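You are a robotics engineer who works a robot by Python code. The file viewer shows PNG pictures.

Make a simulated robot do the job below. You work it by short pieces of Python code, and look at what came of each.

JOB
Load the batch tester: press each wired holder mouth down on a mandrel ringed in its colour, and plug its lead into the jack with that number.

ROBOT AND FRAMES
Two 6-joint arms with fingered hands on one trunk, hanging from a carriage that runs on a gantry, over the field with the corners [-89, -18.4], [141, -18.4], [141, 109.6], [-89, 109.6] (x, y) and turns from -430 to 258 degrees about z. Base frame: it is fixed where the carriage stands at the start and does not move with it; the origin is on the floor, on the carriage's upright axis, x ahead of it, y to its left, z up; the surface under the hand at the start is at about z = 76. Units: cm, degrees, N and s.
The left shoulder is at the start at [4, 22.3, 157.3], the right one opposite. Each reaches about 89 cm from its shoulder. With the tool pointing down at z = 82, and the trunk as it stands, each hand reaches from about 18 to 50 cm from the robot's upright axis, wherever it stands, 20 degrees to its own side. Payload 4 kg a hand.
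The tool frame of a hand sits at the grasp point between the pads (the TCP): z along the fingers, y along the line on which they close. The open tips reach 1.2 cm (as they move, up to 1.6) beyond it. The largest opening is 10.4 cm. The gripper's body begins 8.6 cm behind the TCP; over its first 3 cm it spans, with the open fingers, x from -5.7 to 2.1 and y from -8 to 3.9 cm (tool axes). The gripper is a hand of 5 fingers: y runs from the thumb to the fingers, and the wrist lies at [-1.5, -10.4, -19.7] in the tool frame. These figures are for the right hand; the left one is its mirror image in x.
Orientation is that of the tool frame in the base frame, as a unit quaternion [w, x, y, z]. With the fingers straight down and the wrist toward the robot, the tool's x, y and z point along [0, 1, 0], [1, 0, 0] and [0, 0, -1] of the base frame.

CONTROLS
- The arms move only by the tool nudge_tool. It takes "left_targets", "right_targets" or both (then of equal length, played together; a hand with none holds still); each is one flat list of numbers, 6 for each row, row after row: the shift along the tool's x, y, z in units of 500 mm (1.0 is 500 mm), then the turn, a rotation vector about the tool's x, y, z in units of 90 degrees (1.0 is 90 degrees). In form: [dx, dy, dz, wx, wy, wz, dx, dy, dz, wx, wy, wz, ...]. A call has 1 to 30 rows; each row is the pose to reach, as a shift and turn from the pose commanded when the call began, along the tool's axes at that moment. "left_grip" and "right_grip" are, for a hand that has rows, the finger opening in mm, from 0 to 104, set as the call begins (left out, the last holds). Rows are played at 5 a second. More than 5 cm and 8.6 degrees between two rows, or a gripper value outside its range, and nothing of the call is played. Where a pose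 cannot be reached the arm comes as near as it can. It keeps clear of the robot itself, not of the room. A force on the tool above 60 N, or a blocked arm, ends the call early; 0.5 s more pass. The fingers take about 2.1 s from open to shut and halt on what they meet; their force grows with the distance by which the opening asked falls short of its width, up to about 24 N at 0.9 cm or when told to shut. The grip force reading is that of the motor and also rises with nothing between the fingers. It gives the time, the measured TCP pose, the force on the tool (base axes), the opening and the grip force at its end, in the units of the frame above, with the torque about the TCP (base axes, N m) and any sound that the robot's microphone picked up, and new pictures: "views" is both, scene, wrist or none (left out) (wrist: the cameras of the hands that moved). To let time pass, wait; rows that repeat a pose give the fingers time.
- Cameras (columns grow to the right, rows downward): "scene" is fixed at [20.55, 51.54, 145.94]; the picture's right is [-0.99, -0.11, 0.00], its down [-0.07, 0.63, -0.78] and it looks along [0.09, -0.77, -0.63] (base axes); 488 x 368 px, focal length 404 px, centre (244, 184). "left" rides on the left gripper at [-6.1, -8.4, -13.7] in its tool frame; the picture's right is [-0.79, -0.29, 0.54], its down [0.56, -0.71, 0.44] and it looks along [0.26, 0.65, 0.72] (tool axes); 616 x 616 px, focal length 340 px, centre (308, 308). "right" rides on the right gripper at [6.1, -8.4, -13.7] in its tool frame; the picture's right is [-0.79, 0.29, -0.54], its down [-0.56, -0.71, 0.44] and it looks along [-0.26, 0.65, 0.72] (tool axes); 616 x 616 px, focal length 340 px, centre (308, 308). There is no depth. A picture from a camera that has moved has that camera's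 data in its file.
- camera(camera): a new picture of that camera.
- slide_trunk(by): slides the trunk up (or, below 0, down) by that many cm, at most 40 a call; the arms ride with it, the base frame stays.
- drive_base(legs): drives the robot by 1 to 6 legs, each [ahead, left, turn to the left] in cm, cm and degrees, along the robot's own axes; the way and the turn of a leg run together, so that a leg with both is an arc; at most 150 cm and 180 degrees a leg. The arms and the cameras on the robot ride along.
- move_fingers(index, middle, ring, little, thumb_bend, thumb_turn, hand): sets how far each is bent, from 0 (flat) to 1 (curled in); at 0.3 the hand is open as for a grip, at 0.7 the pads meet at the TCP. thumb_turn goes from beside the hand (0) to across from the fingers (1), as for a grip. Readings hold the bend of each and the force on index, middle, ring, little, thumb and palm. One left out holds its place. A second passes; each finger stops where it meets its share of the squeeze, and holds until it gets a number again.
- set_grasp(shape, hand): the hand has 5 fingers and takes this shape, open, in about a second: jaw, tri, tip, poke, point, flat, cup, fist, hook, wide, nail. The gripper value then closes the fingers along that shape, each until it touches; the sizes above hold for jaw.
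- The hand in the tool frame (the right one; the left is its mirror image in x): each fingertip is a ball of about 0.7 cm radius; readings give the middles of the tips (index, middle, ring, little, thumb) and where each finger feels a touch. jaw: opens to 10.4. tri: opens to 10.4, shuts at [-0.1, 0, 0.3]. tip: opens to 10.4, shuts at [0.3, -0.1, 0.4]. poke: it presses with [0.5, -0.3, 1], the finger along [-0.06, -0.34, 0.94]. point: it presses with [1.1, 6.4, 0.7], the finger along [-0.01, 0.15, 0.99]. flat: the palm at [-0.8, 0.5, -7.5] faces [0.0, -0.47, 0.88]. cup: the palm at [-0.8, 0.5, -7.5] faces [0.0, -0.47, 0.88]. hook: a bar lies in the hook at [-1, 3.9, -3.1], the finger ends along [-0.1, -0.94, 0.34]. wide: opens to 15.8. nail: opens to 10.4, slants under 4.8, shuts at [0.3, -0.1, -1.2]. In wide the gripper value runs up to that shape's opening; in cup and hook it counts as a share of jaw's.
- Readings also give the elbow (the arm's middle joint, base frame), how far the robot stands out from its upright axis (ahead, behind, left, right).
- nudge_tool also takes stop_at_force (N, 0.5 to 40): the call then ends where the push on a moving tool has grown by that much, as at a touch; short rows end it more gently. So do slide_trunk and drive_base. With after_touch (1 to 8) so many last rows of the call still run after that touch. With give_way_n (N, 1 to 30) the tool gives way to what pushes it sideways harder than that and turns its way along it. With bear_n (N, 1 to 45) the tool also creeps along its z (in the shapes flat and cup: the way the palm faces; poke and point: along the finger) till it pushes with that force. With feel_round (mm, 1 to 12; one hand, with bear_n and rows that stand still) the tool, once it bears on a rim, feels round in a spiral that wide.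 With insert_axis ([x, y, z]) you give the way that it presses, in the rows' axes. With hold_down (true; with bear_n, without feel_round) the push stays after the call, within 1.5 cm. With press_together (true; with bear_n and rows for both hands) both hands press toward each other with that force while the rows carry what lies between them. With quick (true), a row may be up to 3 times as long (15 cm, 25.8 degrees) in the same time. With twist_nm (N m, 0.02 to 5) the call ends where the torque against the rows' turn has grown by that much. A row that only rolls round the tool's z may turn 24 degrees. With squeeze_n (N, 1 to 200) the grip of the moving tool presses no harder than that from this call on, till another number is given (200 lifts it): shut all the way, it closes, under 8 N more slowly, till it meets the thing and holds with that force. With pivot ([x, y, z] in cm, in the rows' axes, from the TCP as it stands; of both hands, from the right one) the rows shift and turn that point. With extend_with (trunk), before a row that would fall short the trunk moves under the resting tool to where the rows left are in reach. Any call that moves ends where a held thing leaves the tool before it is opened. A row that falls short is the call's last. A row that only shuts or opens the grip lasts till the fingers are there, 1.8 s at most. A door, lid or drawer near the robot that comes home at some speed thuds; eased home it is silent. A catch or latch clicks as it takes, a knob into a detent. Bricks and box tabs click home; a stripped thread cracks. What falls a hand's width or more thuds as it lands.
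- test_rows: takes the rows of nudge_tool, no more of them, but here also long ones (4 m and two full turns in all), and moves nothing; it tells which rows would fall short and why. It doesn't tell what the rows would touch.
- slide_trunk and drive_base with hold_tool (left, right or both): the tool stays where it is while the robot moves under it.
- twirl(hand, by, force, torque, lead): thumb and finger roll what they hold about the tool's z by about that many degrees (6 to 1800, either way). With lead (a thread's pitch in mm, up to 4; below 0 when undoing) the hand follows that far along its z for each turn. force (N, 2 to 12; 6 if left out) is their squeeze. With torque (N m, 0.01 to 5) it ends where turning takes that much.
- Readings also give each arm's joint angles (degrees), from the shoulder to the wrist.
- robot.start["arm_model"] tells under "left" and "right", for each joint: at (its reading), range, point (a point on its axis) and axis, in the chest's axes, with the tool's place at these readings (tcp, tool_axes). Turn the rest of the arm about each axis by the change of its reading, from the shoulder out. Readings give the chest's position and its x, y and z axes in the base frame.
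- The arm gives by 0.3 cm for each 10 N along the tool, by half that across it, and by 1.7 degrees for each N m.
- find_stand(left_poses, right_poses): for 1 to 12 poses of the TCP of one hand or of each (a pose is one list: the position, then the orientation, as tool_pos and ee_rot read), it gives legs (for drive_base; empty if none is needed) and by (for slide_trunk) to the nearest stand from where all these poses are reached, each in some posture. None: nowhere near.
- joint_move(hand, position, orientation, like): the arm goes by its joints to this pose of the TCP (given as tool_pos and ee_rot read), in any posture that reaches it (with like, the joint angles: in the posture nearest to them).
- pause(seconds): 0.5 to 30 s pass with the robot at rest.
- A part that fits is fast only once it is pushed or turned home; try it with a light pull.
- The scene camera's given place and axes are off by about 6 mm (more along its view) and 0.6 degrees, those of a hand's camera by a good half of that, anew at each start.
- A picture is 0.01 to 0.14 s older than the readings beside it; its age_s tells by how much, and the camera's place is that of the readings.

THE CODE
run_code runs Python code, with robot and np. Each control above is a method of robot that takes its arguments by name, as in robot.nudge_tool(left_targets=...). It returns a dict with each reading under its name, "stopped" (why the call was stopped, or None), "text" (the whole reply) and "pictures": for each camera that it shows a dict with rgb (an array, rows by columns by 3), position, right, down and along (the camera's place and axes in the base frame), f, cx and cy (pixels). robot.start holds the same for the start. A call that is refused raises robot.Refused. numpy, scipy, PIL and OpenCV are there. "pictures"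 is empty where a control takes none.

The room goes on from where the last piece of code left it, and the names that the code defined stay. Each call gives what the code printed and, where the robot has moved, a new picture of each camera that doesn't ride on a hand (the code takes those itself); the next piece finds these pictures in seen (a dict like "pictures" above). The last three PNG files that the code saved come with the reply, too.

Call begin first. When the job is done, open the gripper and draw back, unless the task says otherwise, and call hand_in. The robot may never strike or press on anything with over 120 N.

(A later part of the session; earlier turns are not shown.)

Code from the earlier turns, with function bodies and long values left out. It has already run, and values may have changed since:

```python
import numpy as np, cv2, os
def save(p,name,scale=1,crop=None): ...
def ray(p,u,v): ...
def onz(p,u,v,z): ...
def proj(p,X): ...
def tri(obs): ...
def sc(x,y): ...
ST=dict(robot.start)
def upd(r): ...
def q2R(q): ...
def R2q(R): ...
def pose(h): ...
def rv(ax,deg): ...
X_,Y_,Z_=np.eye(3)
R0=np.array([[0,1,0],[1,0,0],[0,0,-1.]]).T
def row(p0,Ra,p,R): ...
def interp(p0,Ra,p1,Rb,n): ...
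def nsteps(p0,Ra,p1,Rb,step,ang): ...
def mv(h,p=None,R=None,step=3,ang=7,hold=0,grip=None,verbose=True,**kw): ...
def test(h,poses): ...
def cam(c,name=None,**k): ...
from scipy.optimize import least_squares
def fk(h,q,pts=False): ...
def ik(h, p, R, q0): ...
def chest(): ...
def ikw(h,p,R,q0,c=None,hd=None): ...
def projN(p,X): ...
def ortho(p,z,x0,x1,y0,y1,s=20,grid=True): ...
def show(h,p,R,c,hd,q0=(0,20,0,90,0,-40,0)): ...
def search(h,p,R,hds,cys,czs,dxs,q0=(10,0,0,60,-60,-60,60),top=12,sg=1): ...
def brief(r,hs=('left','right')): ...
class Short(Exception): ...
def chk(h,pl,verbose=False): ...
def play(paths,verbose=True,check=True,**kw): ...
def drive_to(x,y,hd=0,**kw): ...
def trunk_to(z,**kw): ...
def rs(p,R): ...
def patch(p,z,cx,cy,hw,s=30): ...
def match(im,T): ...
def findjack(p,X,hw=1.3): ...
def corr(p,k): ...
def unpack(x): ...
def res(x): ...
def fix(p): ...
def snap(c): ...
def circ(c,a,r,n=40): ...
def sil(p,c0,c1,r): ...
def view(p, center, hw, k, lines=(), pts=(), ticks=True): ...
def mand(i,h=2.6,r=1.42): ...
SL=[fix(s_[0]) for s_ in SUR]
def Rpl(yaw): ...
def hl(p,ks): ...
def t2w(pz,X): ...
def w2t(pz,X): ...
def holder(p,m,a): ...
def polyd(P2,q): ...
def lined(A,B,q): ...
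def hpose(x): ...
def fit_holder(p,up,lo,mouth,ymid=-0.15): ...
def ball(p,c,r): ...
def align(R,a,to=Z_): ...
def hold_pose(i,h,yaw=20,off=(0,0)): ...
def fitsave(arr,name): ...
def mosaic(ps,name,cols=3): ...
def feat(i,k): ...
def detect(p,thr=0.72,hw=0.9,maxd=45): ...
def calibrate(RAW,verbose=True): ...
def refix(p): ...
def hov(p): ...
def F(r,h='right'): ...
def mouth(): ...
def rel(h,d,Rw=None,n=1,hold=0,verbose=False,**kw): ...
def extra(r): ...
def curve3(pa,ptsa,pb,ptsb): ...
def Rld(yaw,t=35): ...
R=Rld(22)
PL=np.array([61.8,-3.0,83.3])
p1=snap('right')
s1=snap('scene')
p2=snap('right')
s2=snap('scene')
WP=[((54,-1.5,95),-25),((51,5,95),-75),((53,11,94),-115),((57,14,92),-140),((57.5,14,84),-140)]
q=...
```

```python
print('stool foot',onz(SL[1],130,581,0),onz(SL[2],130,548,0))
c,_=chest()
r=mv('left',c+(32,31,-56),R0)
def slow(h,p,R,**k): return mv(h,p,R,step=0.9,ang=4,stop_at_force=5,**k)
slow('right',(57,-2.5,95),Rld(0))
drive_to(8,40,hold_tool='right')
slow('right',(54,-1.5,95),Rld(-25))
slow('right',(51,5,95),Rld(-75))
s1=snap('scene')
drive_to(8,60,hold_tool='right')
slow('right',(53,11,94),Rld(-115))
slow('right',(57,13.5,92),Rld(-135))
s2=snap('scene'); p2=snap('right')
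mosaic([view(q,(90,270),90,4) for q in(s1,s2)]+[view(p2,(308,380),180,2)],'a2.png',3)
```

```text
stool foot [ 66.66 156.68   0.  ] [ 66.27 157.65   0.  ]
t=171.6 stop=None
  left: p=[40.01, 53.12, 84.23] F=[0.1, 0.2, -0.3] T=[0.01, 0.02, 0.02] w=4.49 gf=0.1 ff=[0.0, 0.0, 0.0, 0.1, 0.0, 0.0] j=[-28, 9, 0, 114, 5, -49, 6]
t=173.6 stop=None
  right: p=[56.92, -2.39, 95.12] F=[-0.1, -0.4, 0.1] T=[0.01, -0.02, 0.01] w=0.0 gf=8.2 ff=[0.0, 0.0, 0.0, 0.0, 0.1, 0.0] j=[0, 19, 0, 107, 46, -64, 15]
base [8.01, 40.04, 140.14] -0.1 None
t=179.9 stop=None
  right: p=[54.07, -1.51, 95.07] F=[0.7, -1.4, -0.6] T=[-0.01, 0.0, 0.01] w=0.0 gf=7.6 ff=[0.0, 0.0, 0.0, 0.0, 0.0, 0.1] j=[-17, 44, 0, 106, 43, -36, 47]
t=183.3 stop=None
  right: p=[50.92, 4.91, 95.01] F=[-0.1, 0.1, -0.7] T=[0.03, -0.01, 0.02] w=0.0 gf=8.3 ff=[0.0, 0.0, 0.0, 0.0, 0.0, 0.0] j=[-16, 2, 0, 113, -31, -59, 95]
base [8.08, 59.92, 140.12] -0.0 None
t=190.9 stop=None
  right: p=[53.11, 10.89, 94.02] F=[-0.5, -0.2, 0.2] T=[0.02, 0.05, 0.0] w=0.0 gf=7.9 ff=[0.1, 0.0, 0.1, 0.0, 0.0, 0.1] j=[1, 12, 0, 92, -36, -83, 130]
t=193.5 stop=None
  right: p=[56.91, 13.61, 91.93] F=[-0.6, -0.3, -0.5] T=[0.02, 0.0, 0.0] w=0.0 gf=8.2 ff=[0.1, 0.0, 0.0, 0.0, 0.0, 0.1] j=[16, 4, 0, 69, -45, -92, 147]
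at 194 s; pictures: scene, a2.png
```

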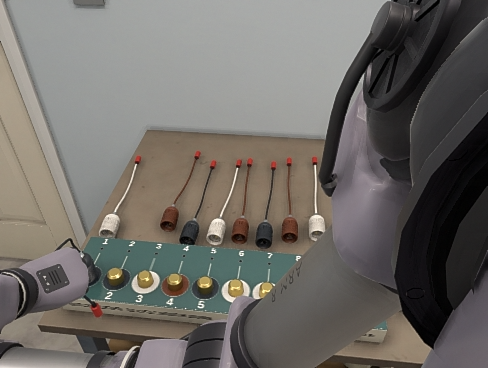

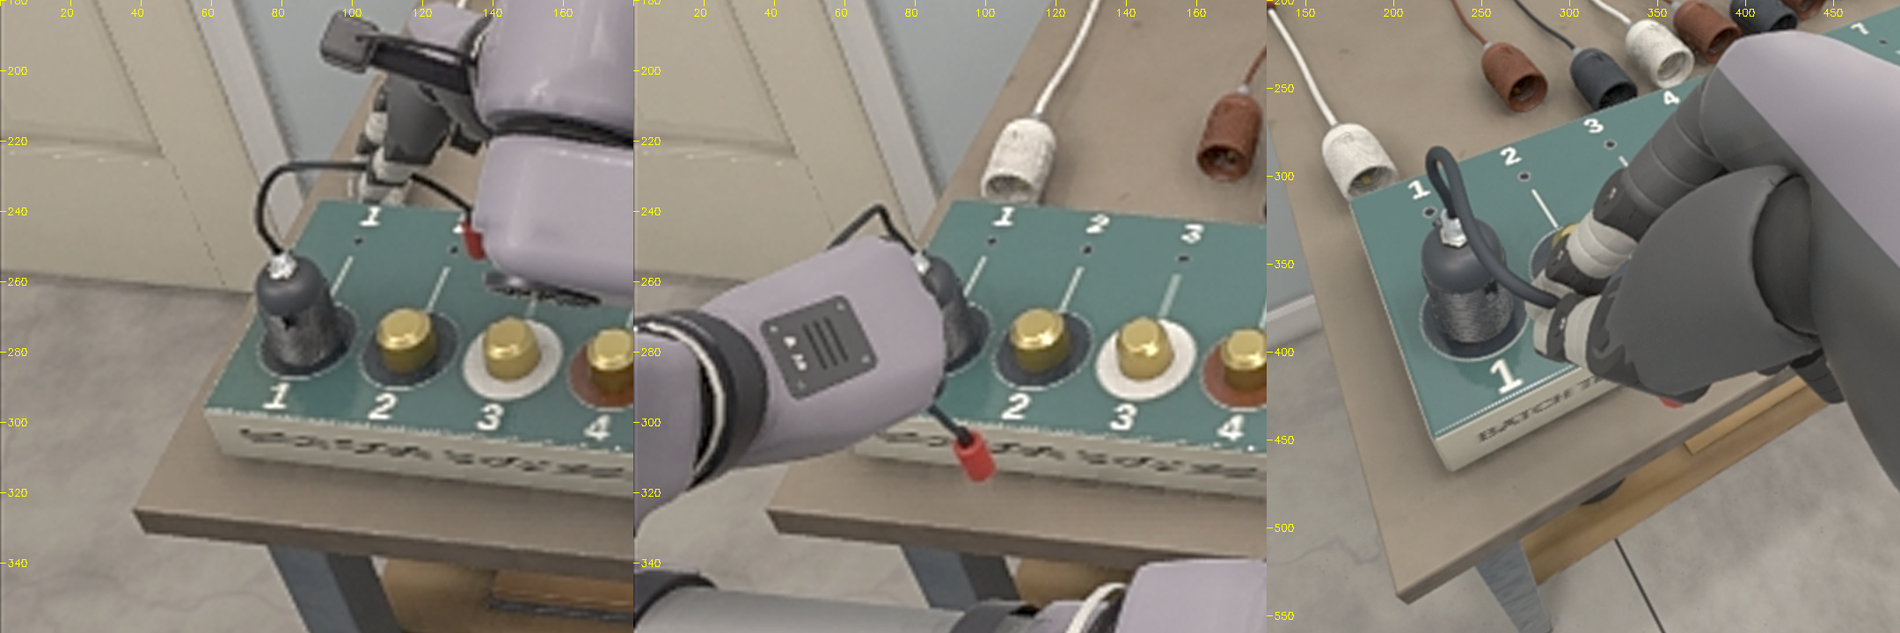

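```python
slow('right',(57.5,13.5,83.5),Rld(-135))
r=rel('right',(0,0,0),hold=3,right_grip=35)
p0,Ra=pose('right')
slow('right',p0-Ra[:,2]*7,Ra)
p1=snap('right')
r=mv('right',(58,23,93),Rld(-110),step=2,ang=6,hold=5)
p2=snap('right'); s2=snap('scene')
mosaic([view(p1,(308,380),230,1.6),view(p2,(308,380),230,1.6),view(s2,(90,280),92,4)],'a2.png',3)
```

```text
t=197.8 stop=None
  right: p=[57.49, 13.41, 83.5] F=[-0.8, -0.6, 0.5] T=[0.02, -0.05, -0.01] w=0.0 gf=8.1 ff=[0.0, 0.0, 0.1, 0.0, 0.0, 0.1] j=[20, 4, 0, 47, -46, -79, 159]
t=202.8 stop=None
  right: p=[54.58, 16.24, 89.36] F=[-0.3, 0.1, 0.8] T=[0.04, 0.03, 0.03] w=3.39 gf=0.1 ff=[0.0, 0.0, 0.0, 0.0, 0.0, 0.1] j=[12, 1, 0, 70, -47, -90, 150]
t=205.1 stop=None
  right: p=[58.01, 22.93, 92.93] F=[0.2, 0.16, 0.29] T=[0.0, 0.0, 0.03] w=3.6 gf=0.1 ff=[0.0, 0.0, 0.0, 0.0, 0.0, 0.1] j=[6, -5, 0, 84, -54, -78, 128]
at 205 s; pictures: scene, a2.png
```

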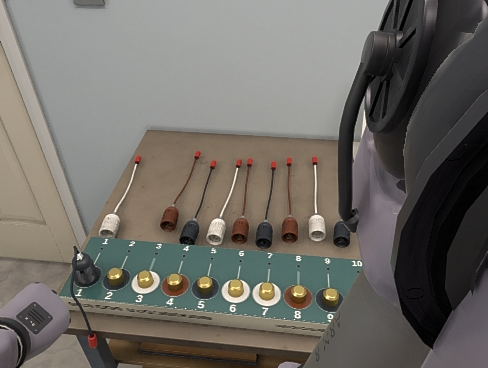

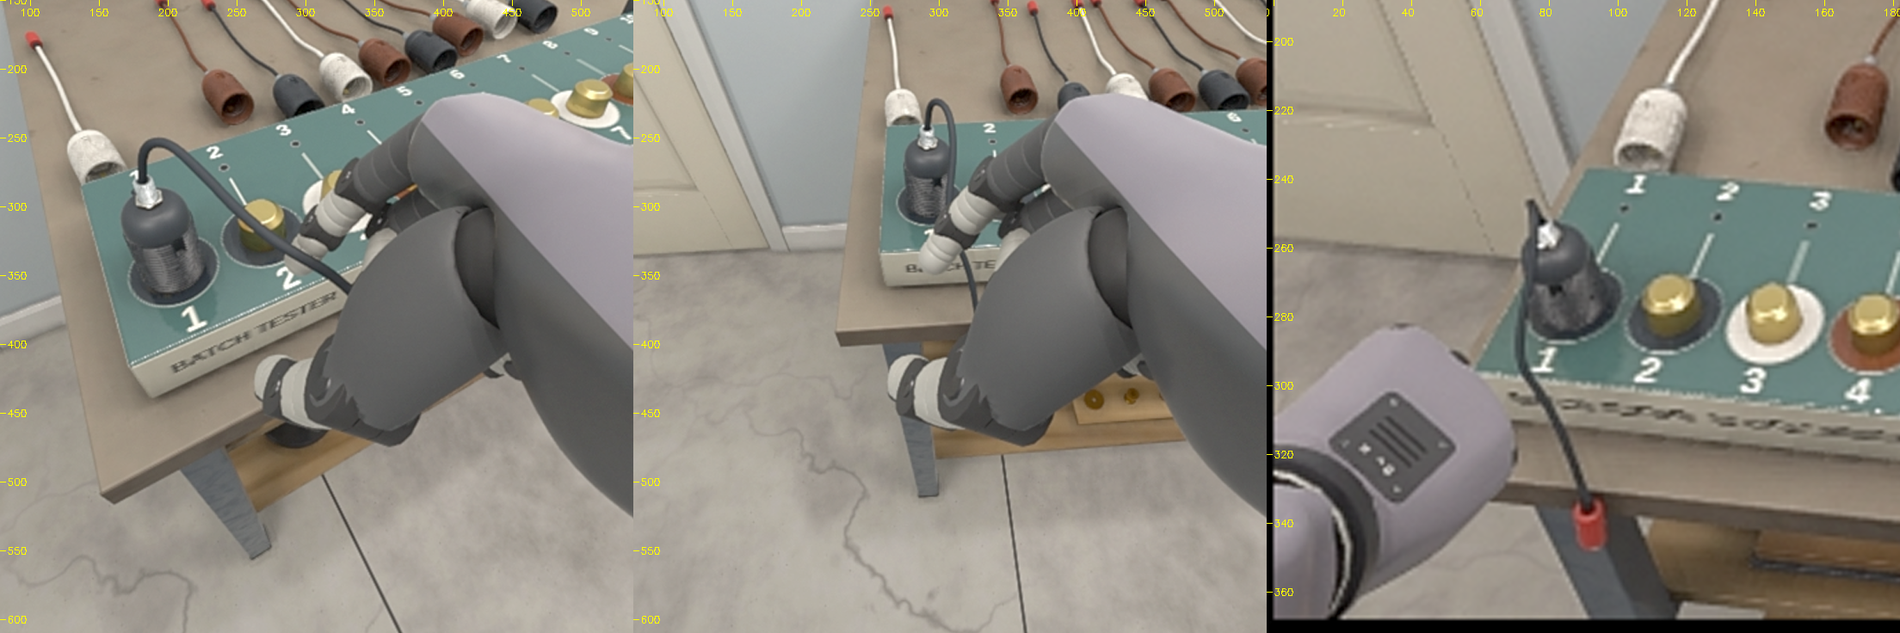

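```python
def Rpg(yaw,al=28): return rv(Z_,yaw)@rv(X_,-(90-al))@R0
r=mv('right',(55,20,95),rv(Z_,-40)@R0,step=2,ang=7)
r=mv('right',(54,20,90),Rpg(0),step=2,ang=7)
trunk_to(130)
r=mv('right',(55,21,78),Rpg(0),step=2,hold=2)
p1=snap('right')
r=mv('right',(51,20,74),Rpg(35),step=2,hold=2)
p2=snap('right')
mosaic([view(p1,(250,380),230,1.8),view(p2,(250,380),230,1.8)],'a2.png',2)
```

```text
t=210.3 stop=None
  right: p=[55.03, 20.03, 95.03] F=[0.5, 0.0, -0.3] T=[0.01, 0.01, 0.0] w=3.6 gf=0.1 ff=[0.1, 0.0, 0.0, 0.0, 0.1, 0.1] j=[1, 12, 0, 105, -12, -78, 42]
t=213.0 stop=None
  right: p=[54.06, 20.19, 90.01] F=[-0.3, -0.6, 0.2] T=[-0.02, 0.0, 0.01] w=3.6 gf=0.1 ff=[0.1, 0.0, 0.0, 0.0, 0.0, 0.0] j=[-3, -2, 0, 79, -74, -48, 17]
t=215.7 stop=None
  right: p=[55.03, 20.97, 77.96] F=[0.27, 0.56, -0.74] T=[-0.01, -0.01, 0.01] w=3.6 gf=0.1 ff=[0.1, 0.1, 0.0, 0.0, 0.0, 0.0] j=[-1, -2, 0, 72, -79, -46, 24]
t=217.5 stop=None
  right: p=[50.92, 19.93, 73.86] F=[-0.29, 0.35, 0.15] T=[0.02, -0.01, 0.01] w=3.6 gf=0.1 ff=[0.1, 0.0, 0.1, 0.0, 0.0, 0.0] j=[-18, 18, 0, 77, -108, -12, 60]
at 218 s; pictures: scene, a2.png
```

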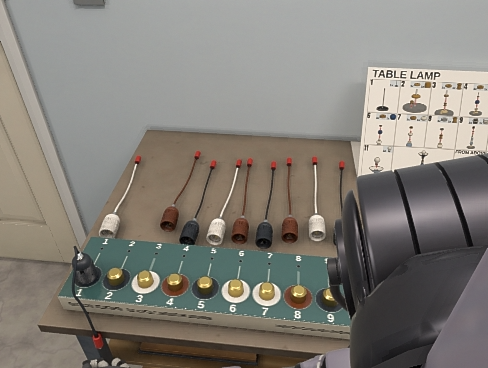

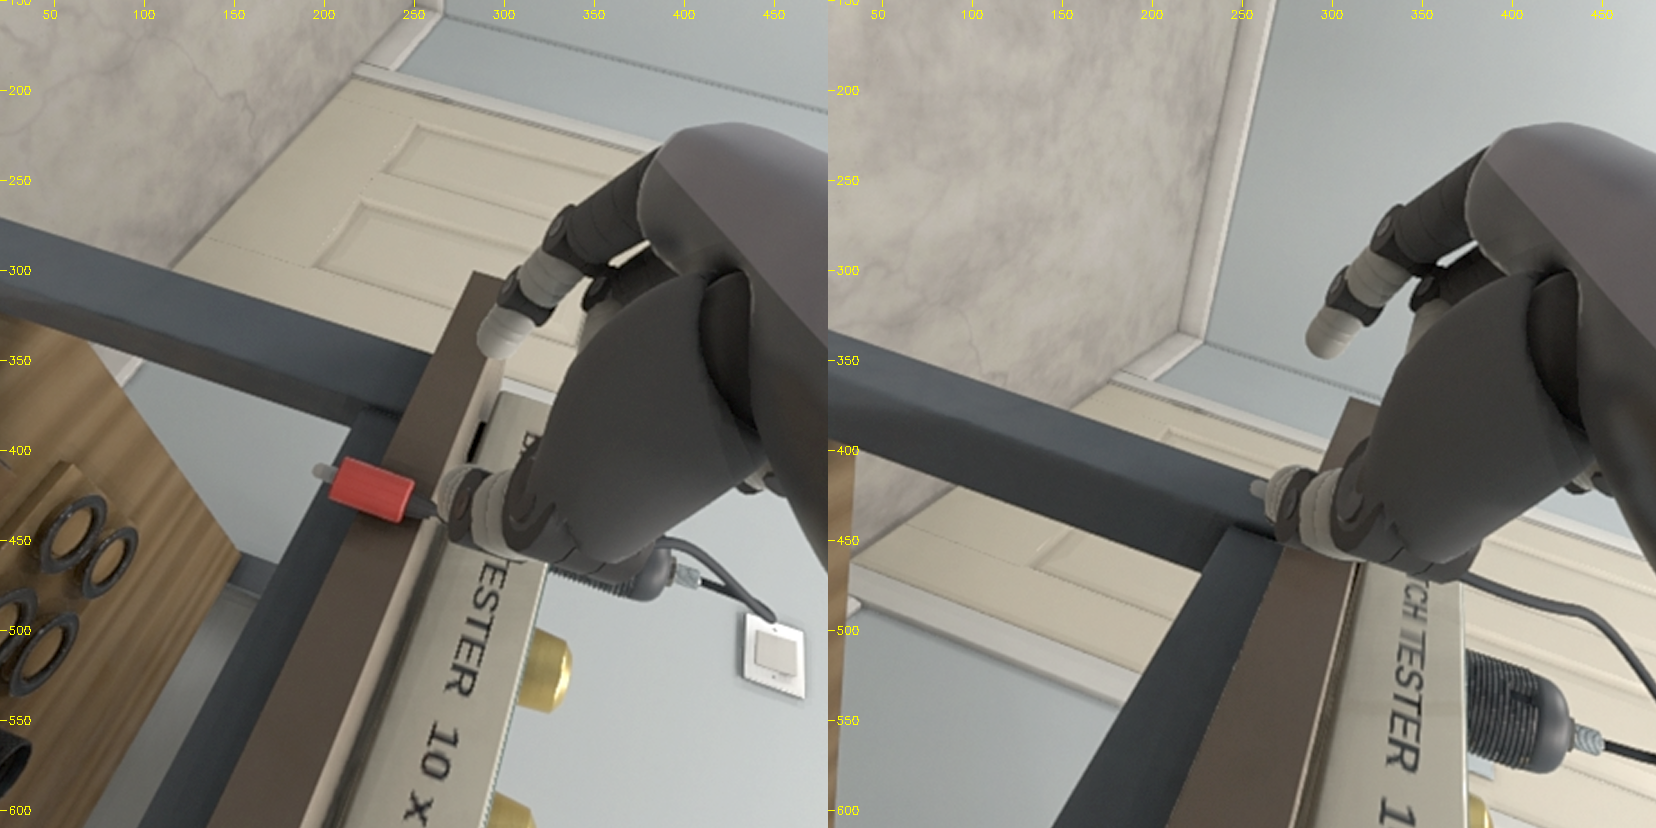

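```python
def redmask(p):
    a=np.asarray(p['rgb']).astype(float); r_,g,b=a[...,0],a[...,1],a[...,2]
    return ((r_>1.9*g)&(r_>1.9*b)&(r_>70)&(g<1.22*b+6)).astype(np.uint8)
def redblob(p,X,rad=80):
    n,lab,st,cen=cv2.connectedComponentsWithStats(cv2.morphologyEx(redmask(p),cv2.MORPH_CLOSE,np.ones((3,3),np.uint8)))
    uv=proj(p,X); c=[(np.linalg.norm(cen[i]-uv),i) for i in range(1,n) if st[i,4]>(20 if p['c']=='scene' else 120)]
    if not c or min(c)[0]>rad: return None
    i=min(c)[1]; return cen[i]+0.5,st[i,4],(lab==i)
PG=np.array([54,14.5,73.5]); V=[]
for pp,yaw in(((53,19,78.5),0),((50,18,78.5),35),((56,18,78.5),-10)):
    mv('right',pp,Rpg(yaw),step=2,hold=2,verbose=False); V.append(snap('right'))
bl=[redblob(q,PG) for q in V]; print([(b[0],b[1]) for b in bl if b])
PG,e=tri([(q,*b[0]) for q,b in zip(V,bl) if b]); print(PG,e)
def plug(p,c,a=Z_):
    # c sleeve centre, a unit axis from pin to lead
    c=np.array(c,float);a=np.array(a,float)
    return [circ(c-1.3*a,a,0.7),circ(c+1.3*a,a,0.7)]+sil(p,c-1.3*a,c+1.3*a,0.7)+sil(p,c-2.5*a,c-1.3*a,0.22)
mosaic([view(q,PG,70,4.4,plug(q,PG)) for q in V],'a2.png',3)
```

```text
[(array([228.47, 378.14]), np.int32(1021)), (array([232.22, 377.22]), np.int32(868)), (array([209.1 , 409.19]), np.int32(1263))]
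[53.8  14.37 73.95] [array([-0.9,  1.5]), array([-0.9, -1.1]), array([ 2.1, -0.9])]
at 223 s; pictures: scene, a2.png
```

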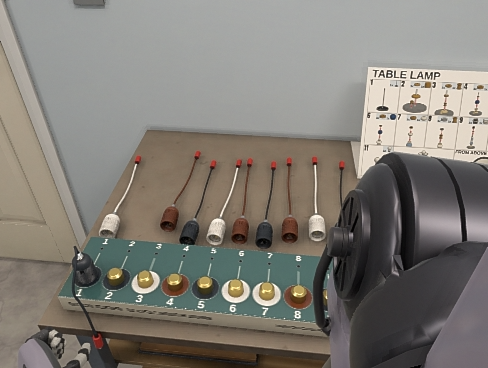

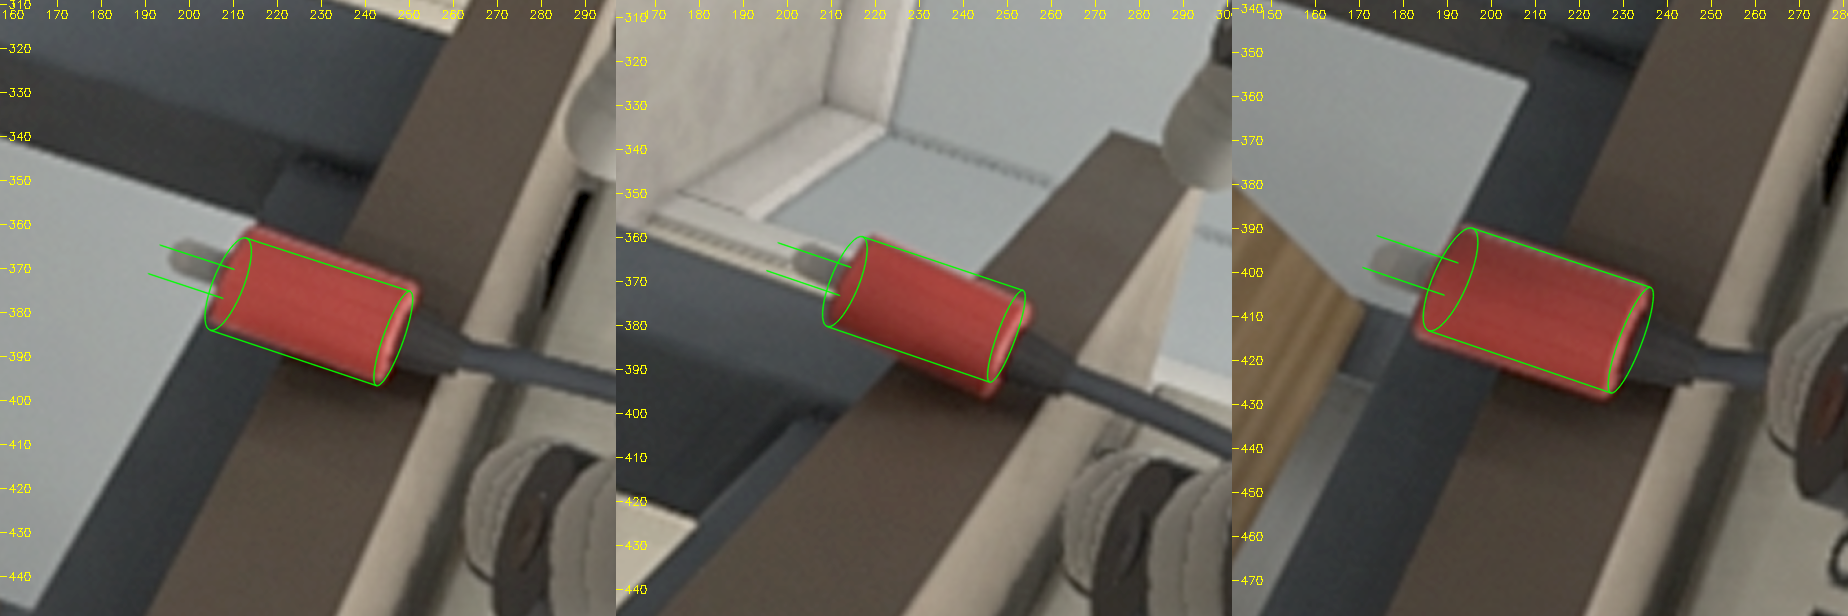

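```python
mv('right',(54,20,76),Rpg(0),verbose=False)
r=upd(robot.set_grasp(shape='tri',hand='right')); r=rel('right',(0,0,0),hold=4,right_grip=27)
R=Rpg(0); GP=np.array([0.10,-0.08,0.58]); tgt=PG-R@GP
mv('right',tgt+[0,2.5,0],R,step=1,hold=2,verbose=False)
r=mv('right',tgt,R,step=0.4,hold=2,stop_at_force=2.5)
p1=snap('right')
r=rel('right',(0,0,0),hold=4,right_grip=0,squeeze_n=15,verbose=True); print(ST['right_fingertips'])
p2=snap('right')
mosaic([view(q,(285,385),80,5,plug(q,PG)) for q in (p1,p2)],'a2.png',2)
```

```text
t=230.6 stop=stopped in row 8 (right hand): the force on the tool changed by as much as was asked; the commanded pose now lies on the row's line, as far along as the tool got
  right: p=[53.95, 15.32, 74.3] F=[-0.1, 2.0, 1.7] T=[-0.03, 0.01, 0.02] w=2.78 gf=0.1 ff=[0.0, 2.1, 0.0, 0.1, 0.0, 0.1] j=[-1, 6, 0, 64, -80, -42, 34]
  !! right_touch: [None, [-1.44, 1.84, 1.27], None, None, None]
  !! stopped in row 8 (right hand): the force on the tool changed by as much as was asked; the commanded pose now lies on the row's line, as far along as the tool got
t=232.4 stop=None
  right: p=[53.9, 15.36, 74.32] F=[0.22, 1.75, 0.1] T=[0.02, 0.02, -0.02] w=0.54 gf=5.2 ff=[2.3, 2.6, 0.0, 0.0, 4.7, 0.0] j=[-1, 6, 0, 64, -80, -43, 34]
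  !! right_touch: [[0.43, 0.35, 0.66], [-1.05, 0.48, 0.59], None, None, [0.02, -0.75, 0.56]]
[[0.55, 0.77, 0.37], [-1.05, 1.07, 0.43], [-2.58, -0.63, -5.91], [-4.19, -0.89, -6.55], [0.1, -1.14, 0.27]]
at 232 s; pictures: scene, a2.png
```

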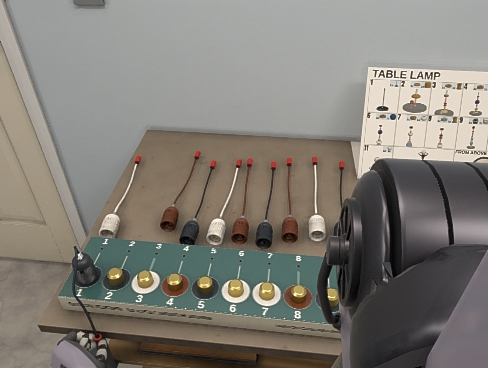

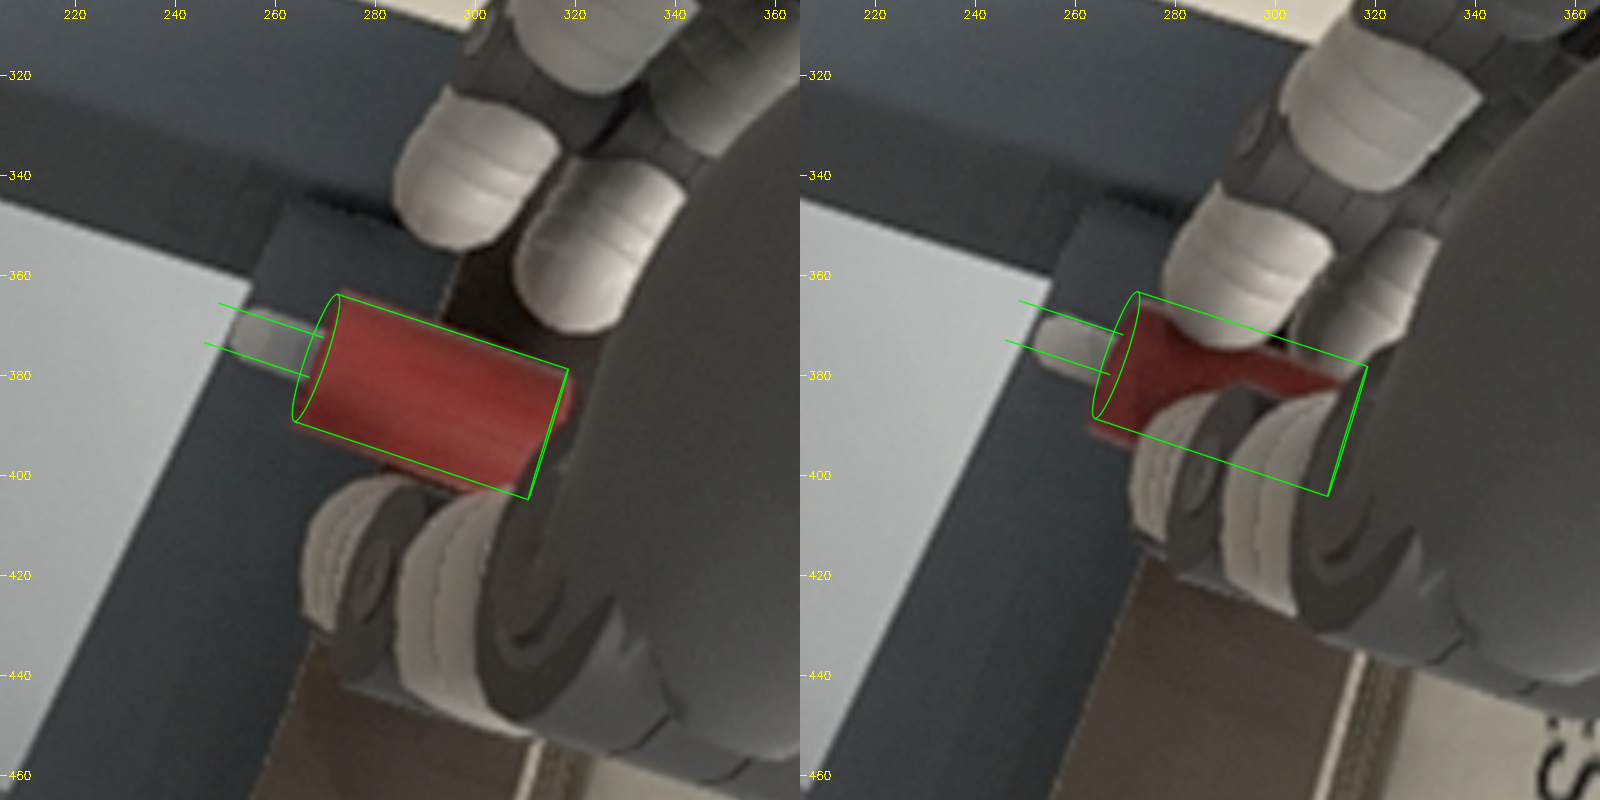

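```python
r=slow('right',(53.9,17,75.5),Rpg(0))
r=slow('right',(53.5,15,88),Rpg(0,40))
r=rel('right',(0,0,0),hold=4,right_grip=0,squeeze_n=15,verbose=True); print(ST['right_fingertips'])
p1=snap('right')
q=ST['right_joint angles']
for pp,R,c in (((53.5,15,88),Rpg(0,40),(6,54,135)),((50,8,90),Rpg(35,55),(6,54,135)),((50,8,90),Rpg(35,55),(0,36,135)),((51,0,90),Rpg(70,55),(0,36,135)),((51,0,90),Rpg(70,55),(3,18,135)),((57.9,-2.4,88),Rpg(90,40),(3,18,135)),((57.9,-2.4,83),Rpg(90,28),(3,18,135)),((57.9,-2.4,83),Rpg(100,28),(3,18,135)),((57.9,-2.4,83),Rpg(100,28),(7,12,135))):
    q=show('right',pp,R,c,0,q)
mosaic([view(p1,(285,385),80,5)],'a2.png',1)
```

```text
t=233.8 stop=stopped in row 3 (right hand): the held thing left the tool; the commanded pose is now the measured one
  right: p=[53.94, 16.47, 75.23] F=[0.0, 0.0, -0.1] T=[-0.02, -0.01, 0.0] w=0.0 gf=7.9 ff=[0.0, 0.0, 0.1, 0.0, 0.0, 0.1] j=[-1, 4, 0, 66, -79, -44, 31]
  !! stopped in row 3 (right hand): the held thing left the tool; the commanded pose is now the measured one
t=239.4 stop=None
  right: p=[53.5, 14.88, 87.95] F=[-1.1, 0.0, -0.2] T=[0.01, 0.0, -0.03] w=0.0 gf=15.3 ff=[0.0, 0.1, 0.0, 0.0, 0.0, 0.1] j=[-4, 8, 0, 102, -39, -60, -6]
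t=240.5 stop=None
  right: p=[53.5, 14.89, 87.93] F=[-0.03, -0.42, 0.13] T=[0.0, 0.0, 0.0] w=0.0 gf=15.1 ff=[0.0, 0.0, 0.1, 0.0, 0.0, 0.0] j=[-4, 8, 0, 102, -39, -60, -6]
[[0.62, 0.4, 0.44], [-1.03, 0.16, 0.12], [-2.69, -0.57, -6.56], [-4.28, -0.71, -6.88], [0.06, -0.3, 0.2]]
right c [  6  54 135] 0 q [ -1.  -2.   0.  91. -53. -52.   1.] e 0.0 elbow [ 12.14  33.02 100.55] wrist [ 43.05  29.15 101.83]
right c [  6  54 135] 0 q [-19.  38.   0. 112.  18. -42. -25.] e 0.0 elbow [  3.85  10.61 108.34] wrist [ 35.65  10.27 107.02]
right c [  0  36 135] 0 q [ -3.  -6.   0. 110.  -6. -58. -49.] e 0.0 elbow [  5.52  17.33 100.68] wrist [ 35.65  10.27 107.02]
right c [  0  36 135] 0 q [ -2.  30.   0. 107.  53. -58. -78.] e 0.0 elbow [  5.98  -3.69 105.22] wrist [ 37.94  -6.37 107.02]
right c [  3  18 135] 0 q [ -4.  -9.   0. 117.  19. -72. -85.] e 0.0 elbow [  7.55   0.88 100.85] wrist [ 37.94  -6.37 107.02]
right c [  3  18 135] 0 q [   3.    7.    0.  101.   49.  -61. -112.] e 0.0 elbow [ 11.93  -8.61 101.08] wrist [ 43.75 -12.85 101.83]
right c [  3  18 135] 0 q [   0.    8.    0.   92.   65.  -46. -136.] e 0.0 elbow [ 10.06  -9.11 100.93] wrist [ 41.18 -12.85  93.59]
right c [  3  18 135] 0 q [   4.   12.    0.   87.   74.  -55. -145.] e 0.0 elbow [ 12.3  -11.65 101.67] wrist [ 43.25 -15.59  93.59]
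right c [  7  12 135] 0 q [  -3.    4.    0.   96.   64.  -55. -142.] e 0.0 elbow [ 11.97 -12.53 100.54] wrist [ 43.25 -15.59  93.59]
at 241 s; pictures: scene, a2.png
```

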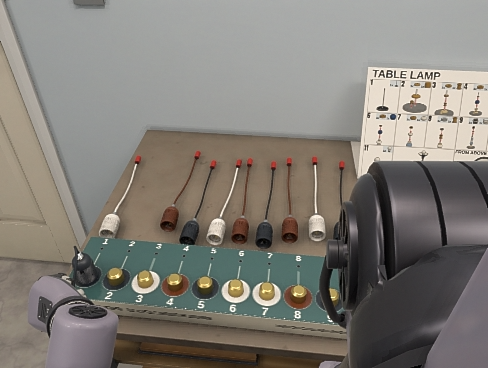

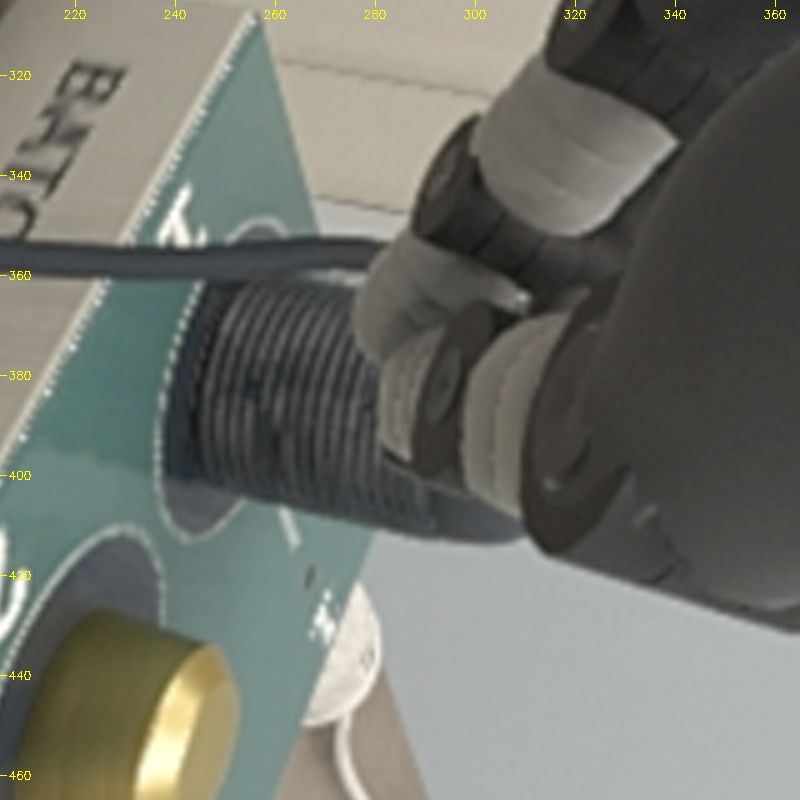

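```python
mv('right',(53.5,20,86),Rpg(0),step=1.5,verbose=False)
r=upd(robot.set_grasp(shape='nail',hand='right')); r=rel('right',(0,0,0),hold=6,right_grip=27); print(ST['right_fingertips'],ST['right_bend'],ST['right_gripper_width'])
def locate(PG,views=((-1,5,4.5,0),(-4,4,4.5,35),(2,4,4.5,-10)),name='a2.png'):
    V=[]
    for dx,dy,dz,yaw in views:
        mv('right',PG+[dx,dy,dz],Rpg(yaw),step=2,hold=2,verbose=False); V.append(snap('right'))
    bl=[redblob(q,PG,120) for q in V]; print([(b[0],b[1]) if b else None for b in bl])
    X,e=tri([(q,*b[0]) for q,b in zip(V,bl) if b]); print(X,e)
    if name: mosaic([view(q,X,90,3.4,plug(q,X)) for q in V],name,3)
    return X,V
PG,V=locate(PG)
```

```text
[[0.75, 2.04, -1.17], [-0.97, -0.41, -4.74], [-2.59, -0.71, -5.47], [-4.19, -0.98, -6.11], [0.08, -2.1, -1.29]] [0.71, 0.93, 0.95, 0.96, 0.5, 1.0] 2.7
[(array([229.77, 387.29]), np.int32(1029)), (array([230.58, 383.02]), np.int32(863)), (array([214.37, 414.31]), np.int32(1261))]
[53.33 14.53 74.12] [array([ 1.5, -0.8]), array([-1.3, -0.2]), array([-0.3,  0.9])]
at 251 s; pictures: scene, a2.png
```

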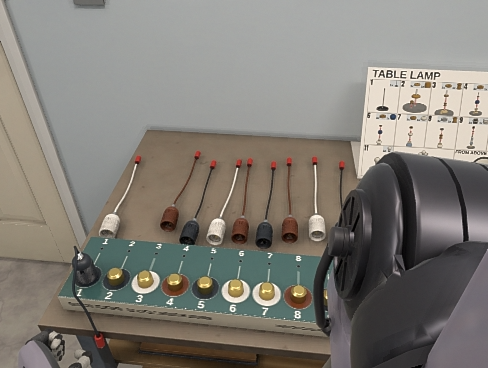

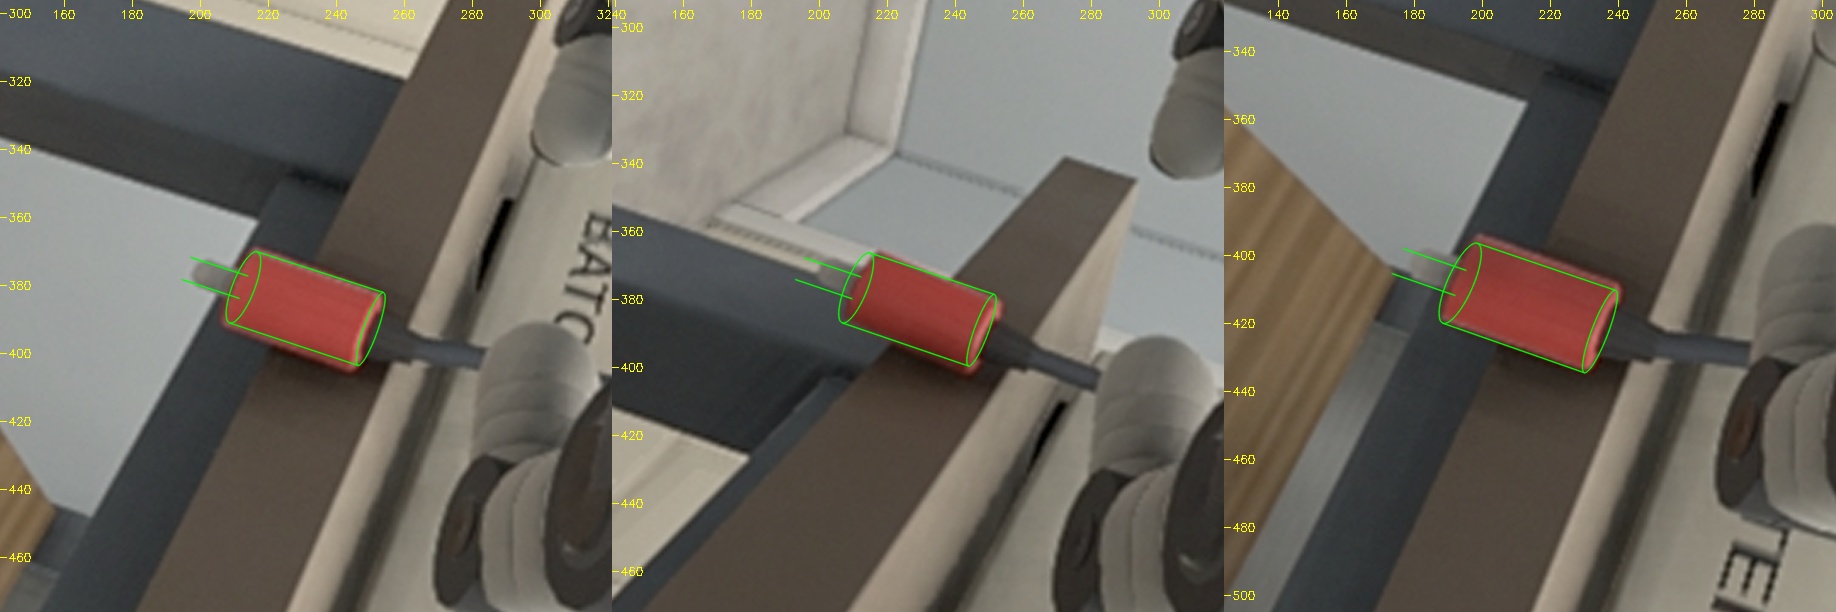

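```python
mv('right',PG+[0,4,1],Rpg(0),verbose=False)
r=upd(robot.set_grasp(shape='tip',hand='right')); r=rel('right',(0,0,0),hold=5,right_grip=26)
R=Rpg(0); GP=np.array([0.2,-0.1,0.08]); tgt=PG-R@GP
mv('right',tgt+[0,2.0,0],R,step=1,hold=2,verbose=False)
r=mv('right',tgt,R,step=0.3,hold=2,stop_at_force=3); print(tgt,w2t(pose('right'),PG))
p1=snap('right')
r=rel('right',(0,0,0),hold=4,right_grip=0,squeeze_n=12,verbose=True); print(ST['right_fingertips'])
p2=snap('right')
mosaic([view(q,(285,385),80,5,plug(q,PG)) for q in (p1,p2)],'a2.png',2)
```

```text
t=259.1 stop=stopped in row 8 (right hand): the force on the tool changed by as much as was asked; the commanded pose now lies on the row's line, as far along as the tool got
  right: p=[53.37, 14.78, 74.3] F=[-0.2, 0.8, -0.5] T=[0.02, 0.01, -0.01] w=2.7 gf=0.0 ff=[0.0, 0.1, 0.0, 0.1, 0.8, 0.0] j=[-2, 6, 0, 65, -79, -43, 34]
  !! right_touch: [None, None, None, None, [-0.65, -2.25, 1.16]]
  !! stopped in row 8 (right hand): the force on the tool changed by as much as was asked; the commanded pose now lies on the row's line, as far along as the tool got
[53.43 14.5  74.34] [ 0.04 -0.03  0.31]
t=261.1 stop=None
  right: p=[53.38, 14.77, 74.32] F=[-0.19, 0.63, 0.09] T=[0.04, -0.02, -0.02] w=1.21 gf=5.8 ff=[4.6, 0.0, 0.1, 0.0, 5.0, 0.0] j=[-2, 6, 0, 65, -79, -43, 34]
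  !! right_touch: [[0.55, 0.51, 0.44], None, None, None, [-0.03, -0.99, 0.48]]
[[0.57, 1.04, 0.35], [-1.09, -0.2, -5.66], [-2.63, -0.61, -6.39], [-4.19, -0.82, -6.92], [-0.02, -1.49, 0.29]]
at 261 s; pictures: scene, a2.png
```

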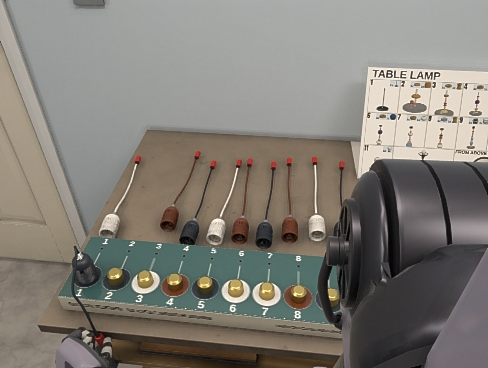

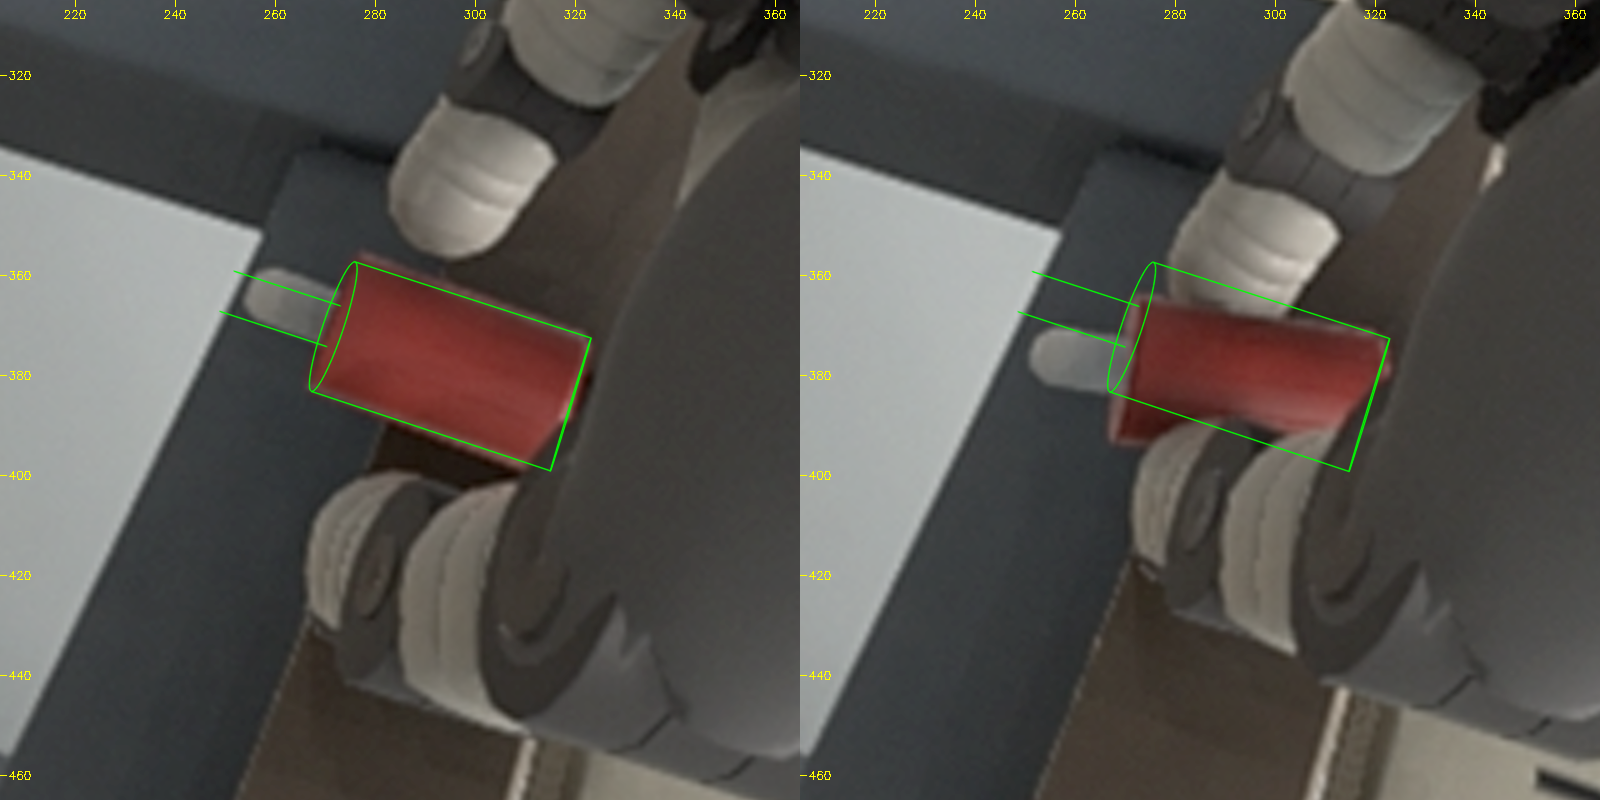

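```python
r=slow('right',(53.4,16.5,75.5),Rpg(0),hold=3); print(ST['right_fingertips'])
p1=snap('right')
r=upd(robot.pause(seconds=3)); brief(r,('right',)); print(ST['right_fingertips'])
p2=snap('right')
mosaic([view(q,(285,385),80,5) for q in (p1,p2)],'a2.png',2)
```

```text
t=262.8 stop=None
  right: p=[53.39, 16.64, 75.44] F=[0.15, -0.03, -0.14] T=[0.02, 0.01, 0.0] w=1.21 gf=4.9 ff=[4.5, 0.0, 0.0, 0.1, 4.5, 0.0] j=[-3, 4, 0, 68, -78, -44, 30]
  !! right_touch: [[0.45, 0.45, 0.43], None, None, None, [0.05, -0.93, 0.34]]
[[0.57, 1.04, 0.35], [-0.94, -0.22, -5.81], [-2.7, -0.48, -6.44], [-4.28, -0.72, -6.88], [-0.02, -1.49, 0.29]]
t=265.8 stop=None
  right: p=[53.39, 16.63, 75.45] F=[-0.05, -0.04, 0.0] T=[0.0, 0.0, 0.02] w=1.21 gf=6.4 ff=[4.8, 0.0, 0.1, 0.0, 4.8, 0.0] j=[-3, 4, 0, 68, -78, -44, 30]
  !! right_touch: [[0.43, 0.52, 0.4], None, None, None, [0.12, -0.86, 0.39]]
[[0.57, 1.04, 0.35], [-0.94, -0.22, -5.81], [-2.7, -0.48, -6.44], [-4.24, -0.73, -7.04], [-0.02, -1.49, 0.29]]
at 266 s; pictures: scene, a2.png
```

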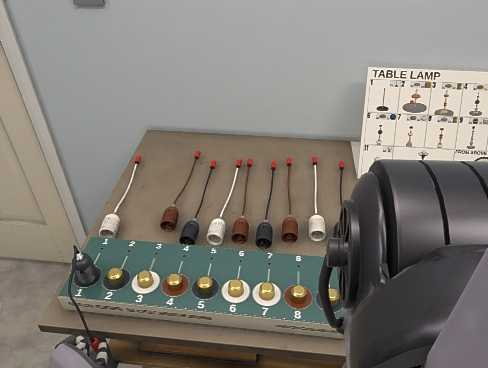

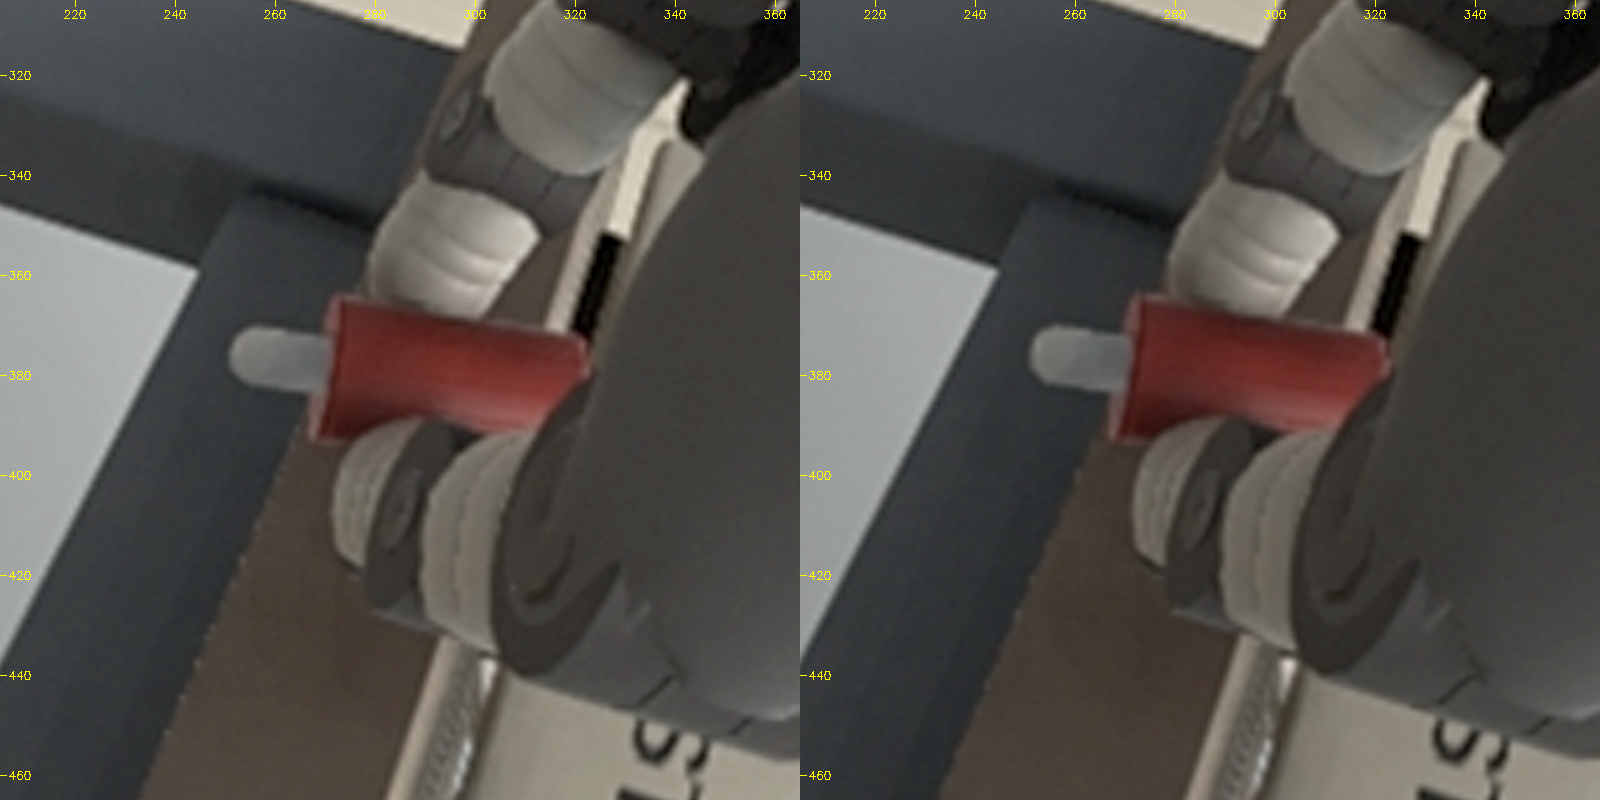

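```python
def redness(p):
    a=np.asarray(p['rgb']).astype(np.float32); return (a[...,0]-a[...,1])/(a[...,0]+a[...,1]+10)
def samp(img,uv): 
    uv=np.asarray(uv,np.float32).reshape(-1,1,2)-0.5
    return cv2.remap(img,uv[...,0],uv[...,1],cv2.INTER_LINEAR).reshape(len(uv),-1)
def redcontour(p,X):
    b=redblob(p,X,120); a=np.asarray(p['rgb']).astype(np.float32); d=a[...,0]-a[...,1]
    big=cv2.resize(d,None,fx=4,fy=4,interpolation=cv2.INTER_CUBIC); m=cv2.resize(cv2.dilate(b[2].astype(np.uint8),np.ones((5,5),np.uint8)),None,fx=4,fy=4,interpolation=cv2.INTER_NEAREST)
    thr=0.5*np.percentile(d[b[2]],40)+4
    cs,_=cv2.findContours(((big>thr)&(m>0)).astype(np.uint8),cv2.RETR_EXTERNAL,cv2.CHAIN_APPROX_NONE)
    return (max(cs,key=len)[::4,0,:]+0.5)/4
def hull(p,c,a,r,l):
    Q=projN(p,np.vstack([circ(c-l/2*a,a,r,32),circ(c+l/2*a,a,r,32)])).astype(np.float32); return cv2.convexHull(Q)
Cs=[redcontour(q,PG) for q in V]
def f(x):
    e=[]
    for k,(q,C_) in enumerate(zip(V,Cs)):
        h=hull(q,PG,Z_,x[0],x[1])+x[2+2*k:4+2*k].astype(np.float32); e+=[cv2.pointPolygonTest(h,(float(u),float(v)),True) for u,v in C_]
    return np.array(e)
s_=least_squares(f,[0.75,2.6,0,0,0,0,0,0.],loss='soft_l1',f_scale=0.5,diff_step=None,jac='3-point',x_scale=[.1,.1,1,1,1,1,1,1],max_nfev=5) if False else None
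from scipy.optimize import minimize
s_=minimize(lambda x:np.sum(np.sqrt(f(x)**2+0.25)),[0.75,2.6,0,0,0,0,0,0.],method='Powell',options=dict(xtol=1e-3,ftol=1e-4)); print(s_.x)
mosaic([view(p2,(285,378),42,11)],'a2.png',1)
```

```text
[ 0.73  2.47 -1.06  0.38  1.9   0.45  0.86 -1.05]
at 266 s; pictures: a2.png
```

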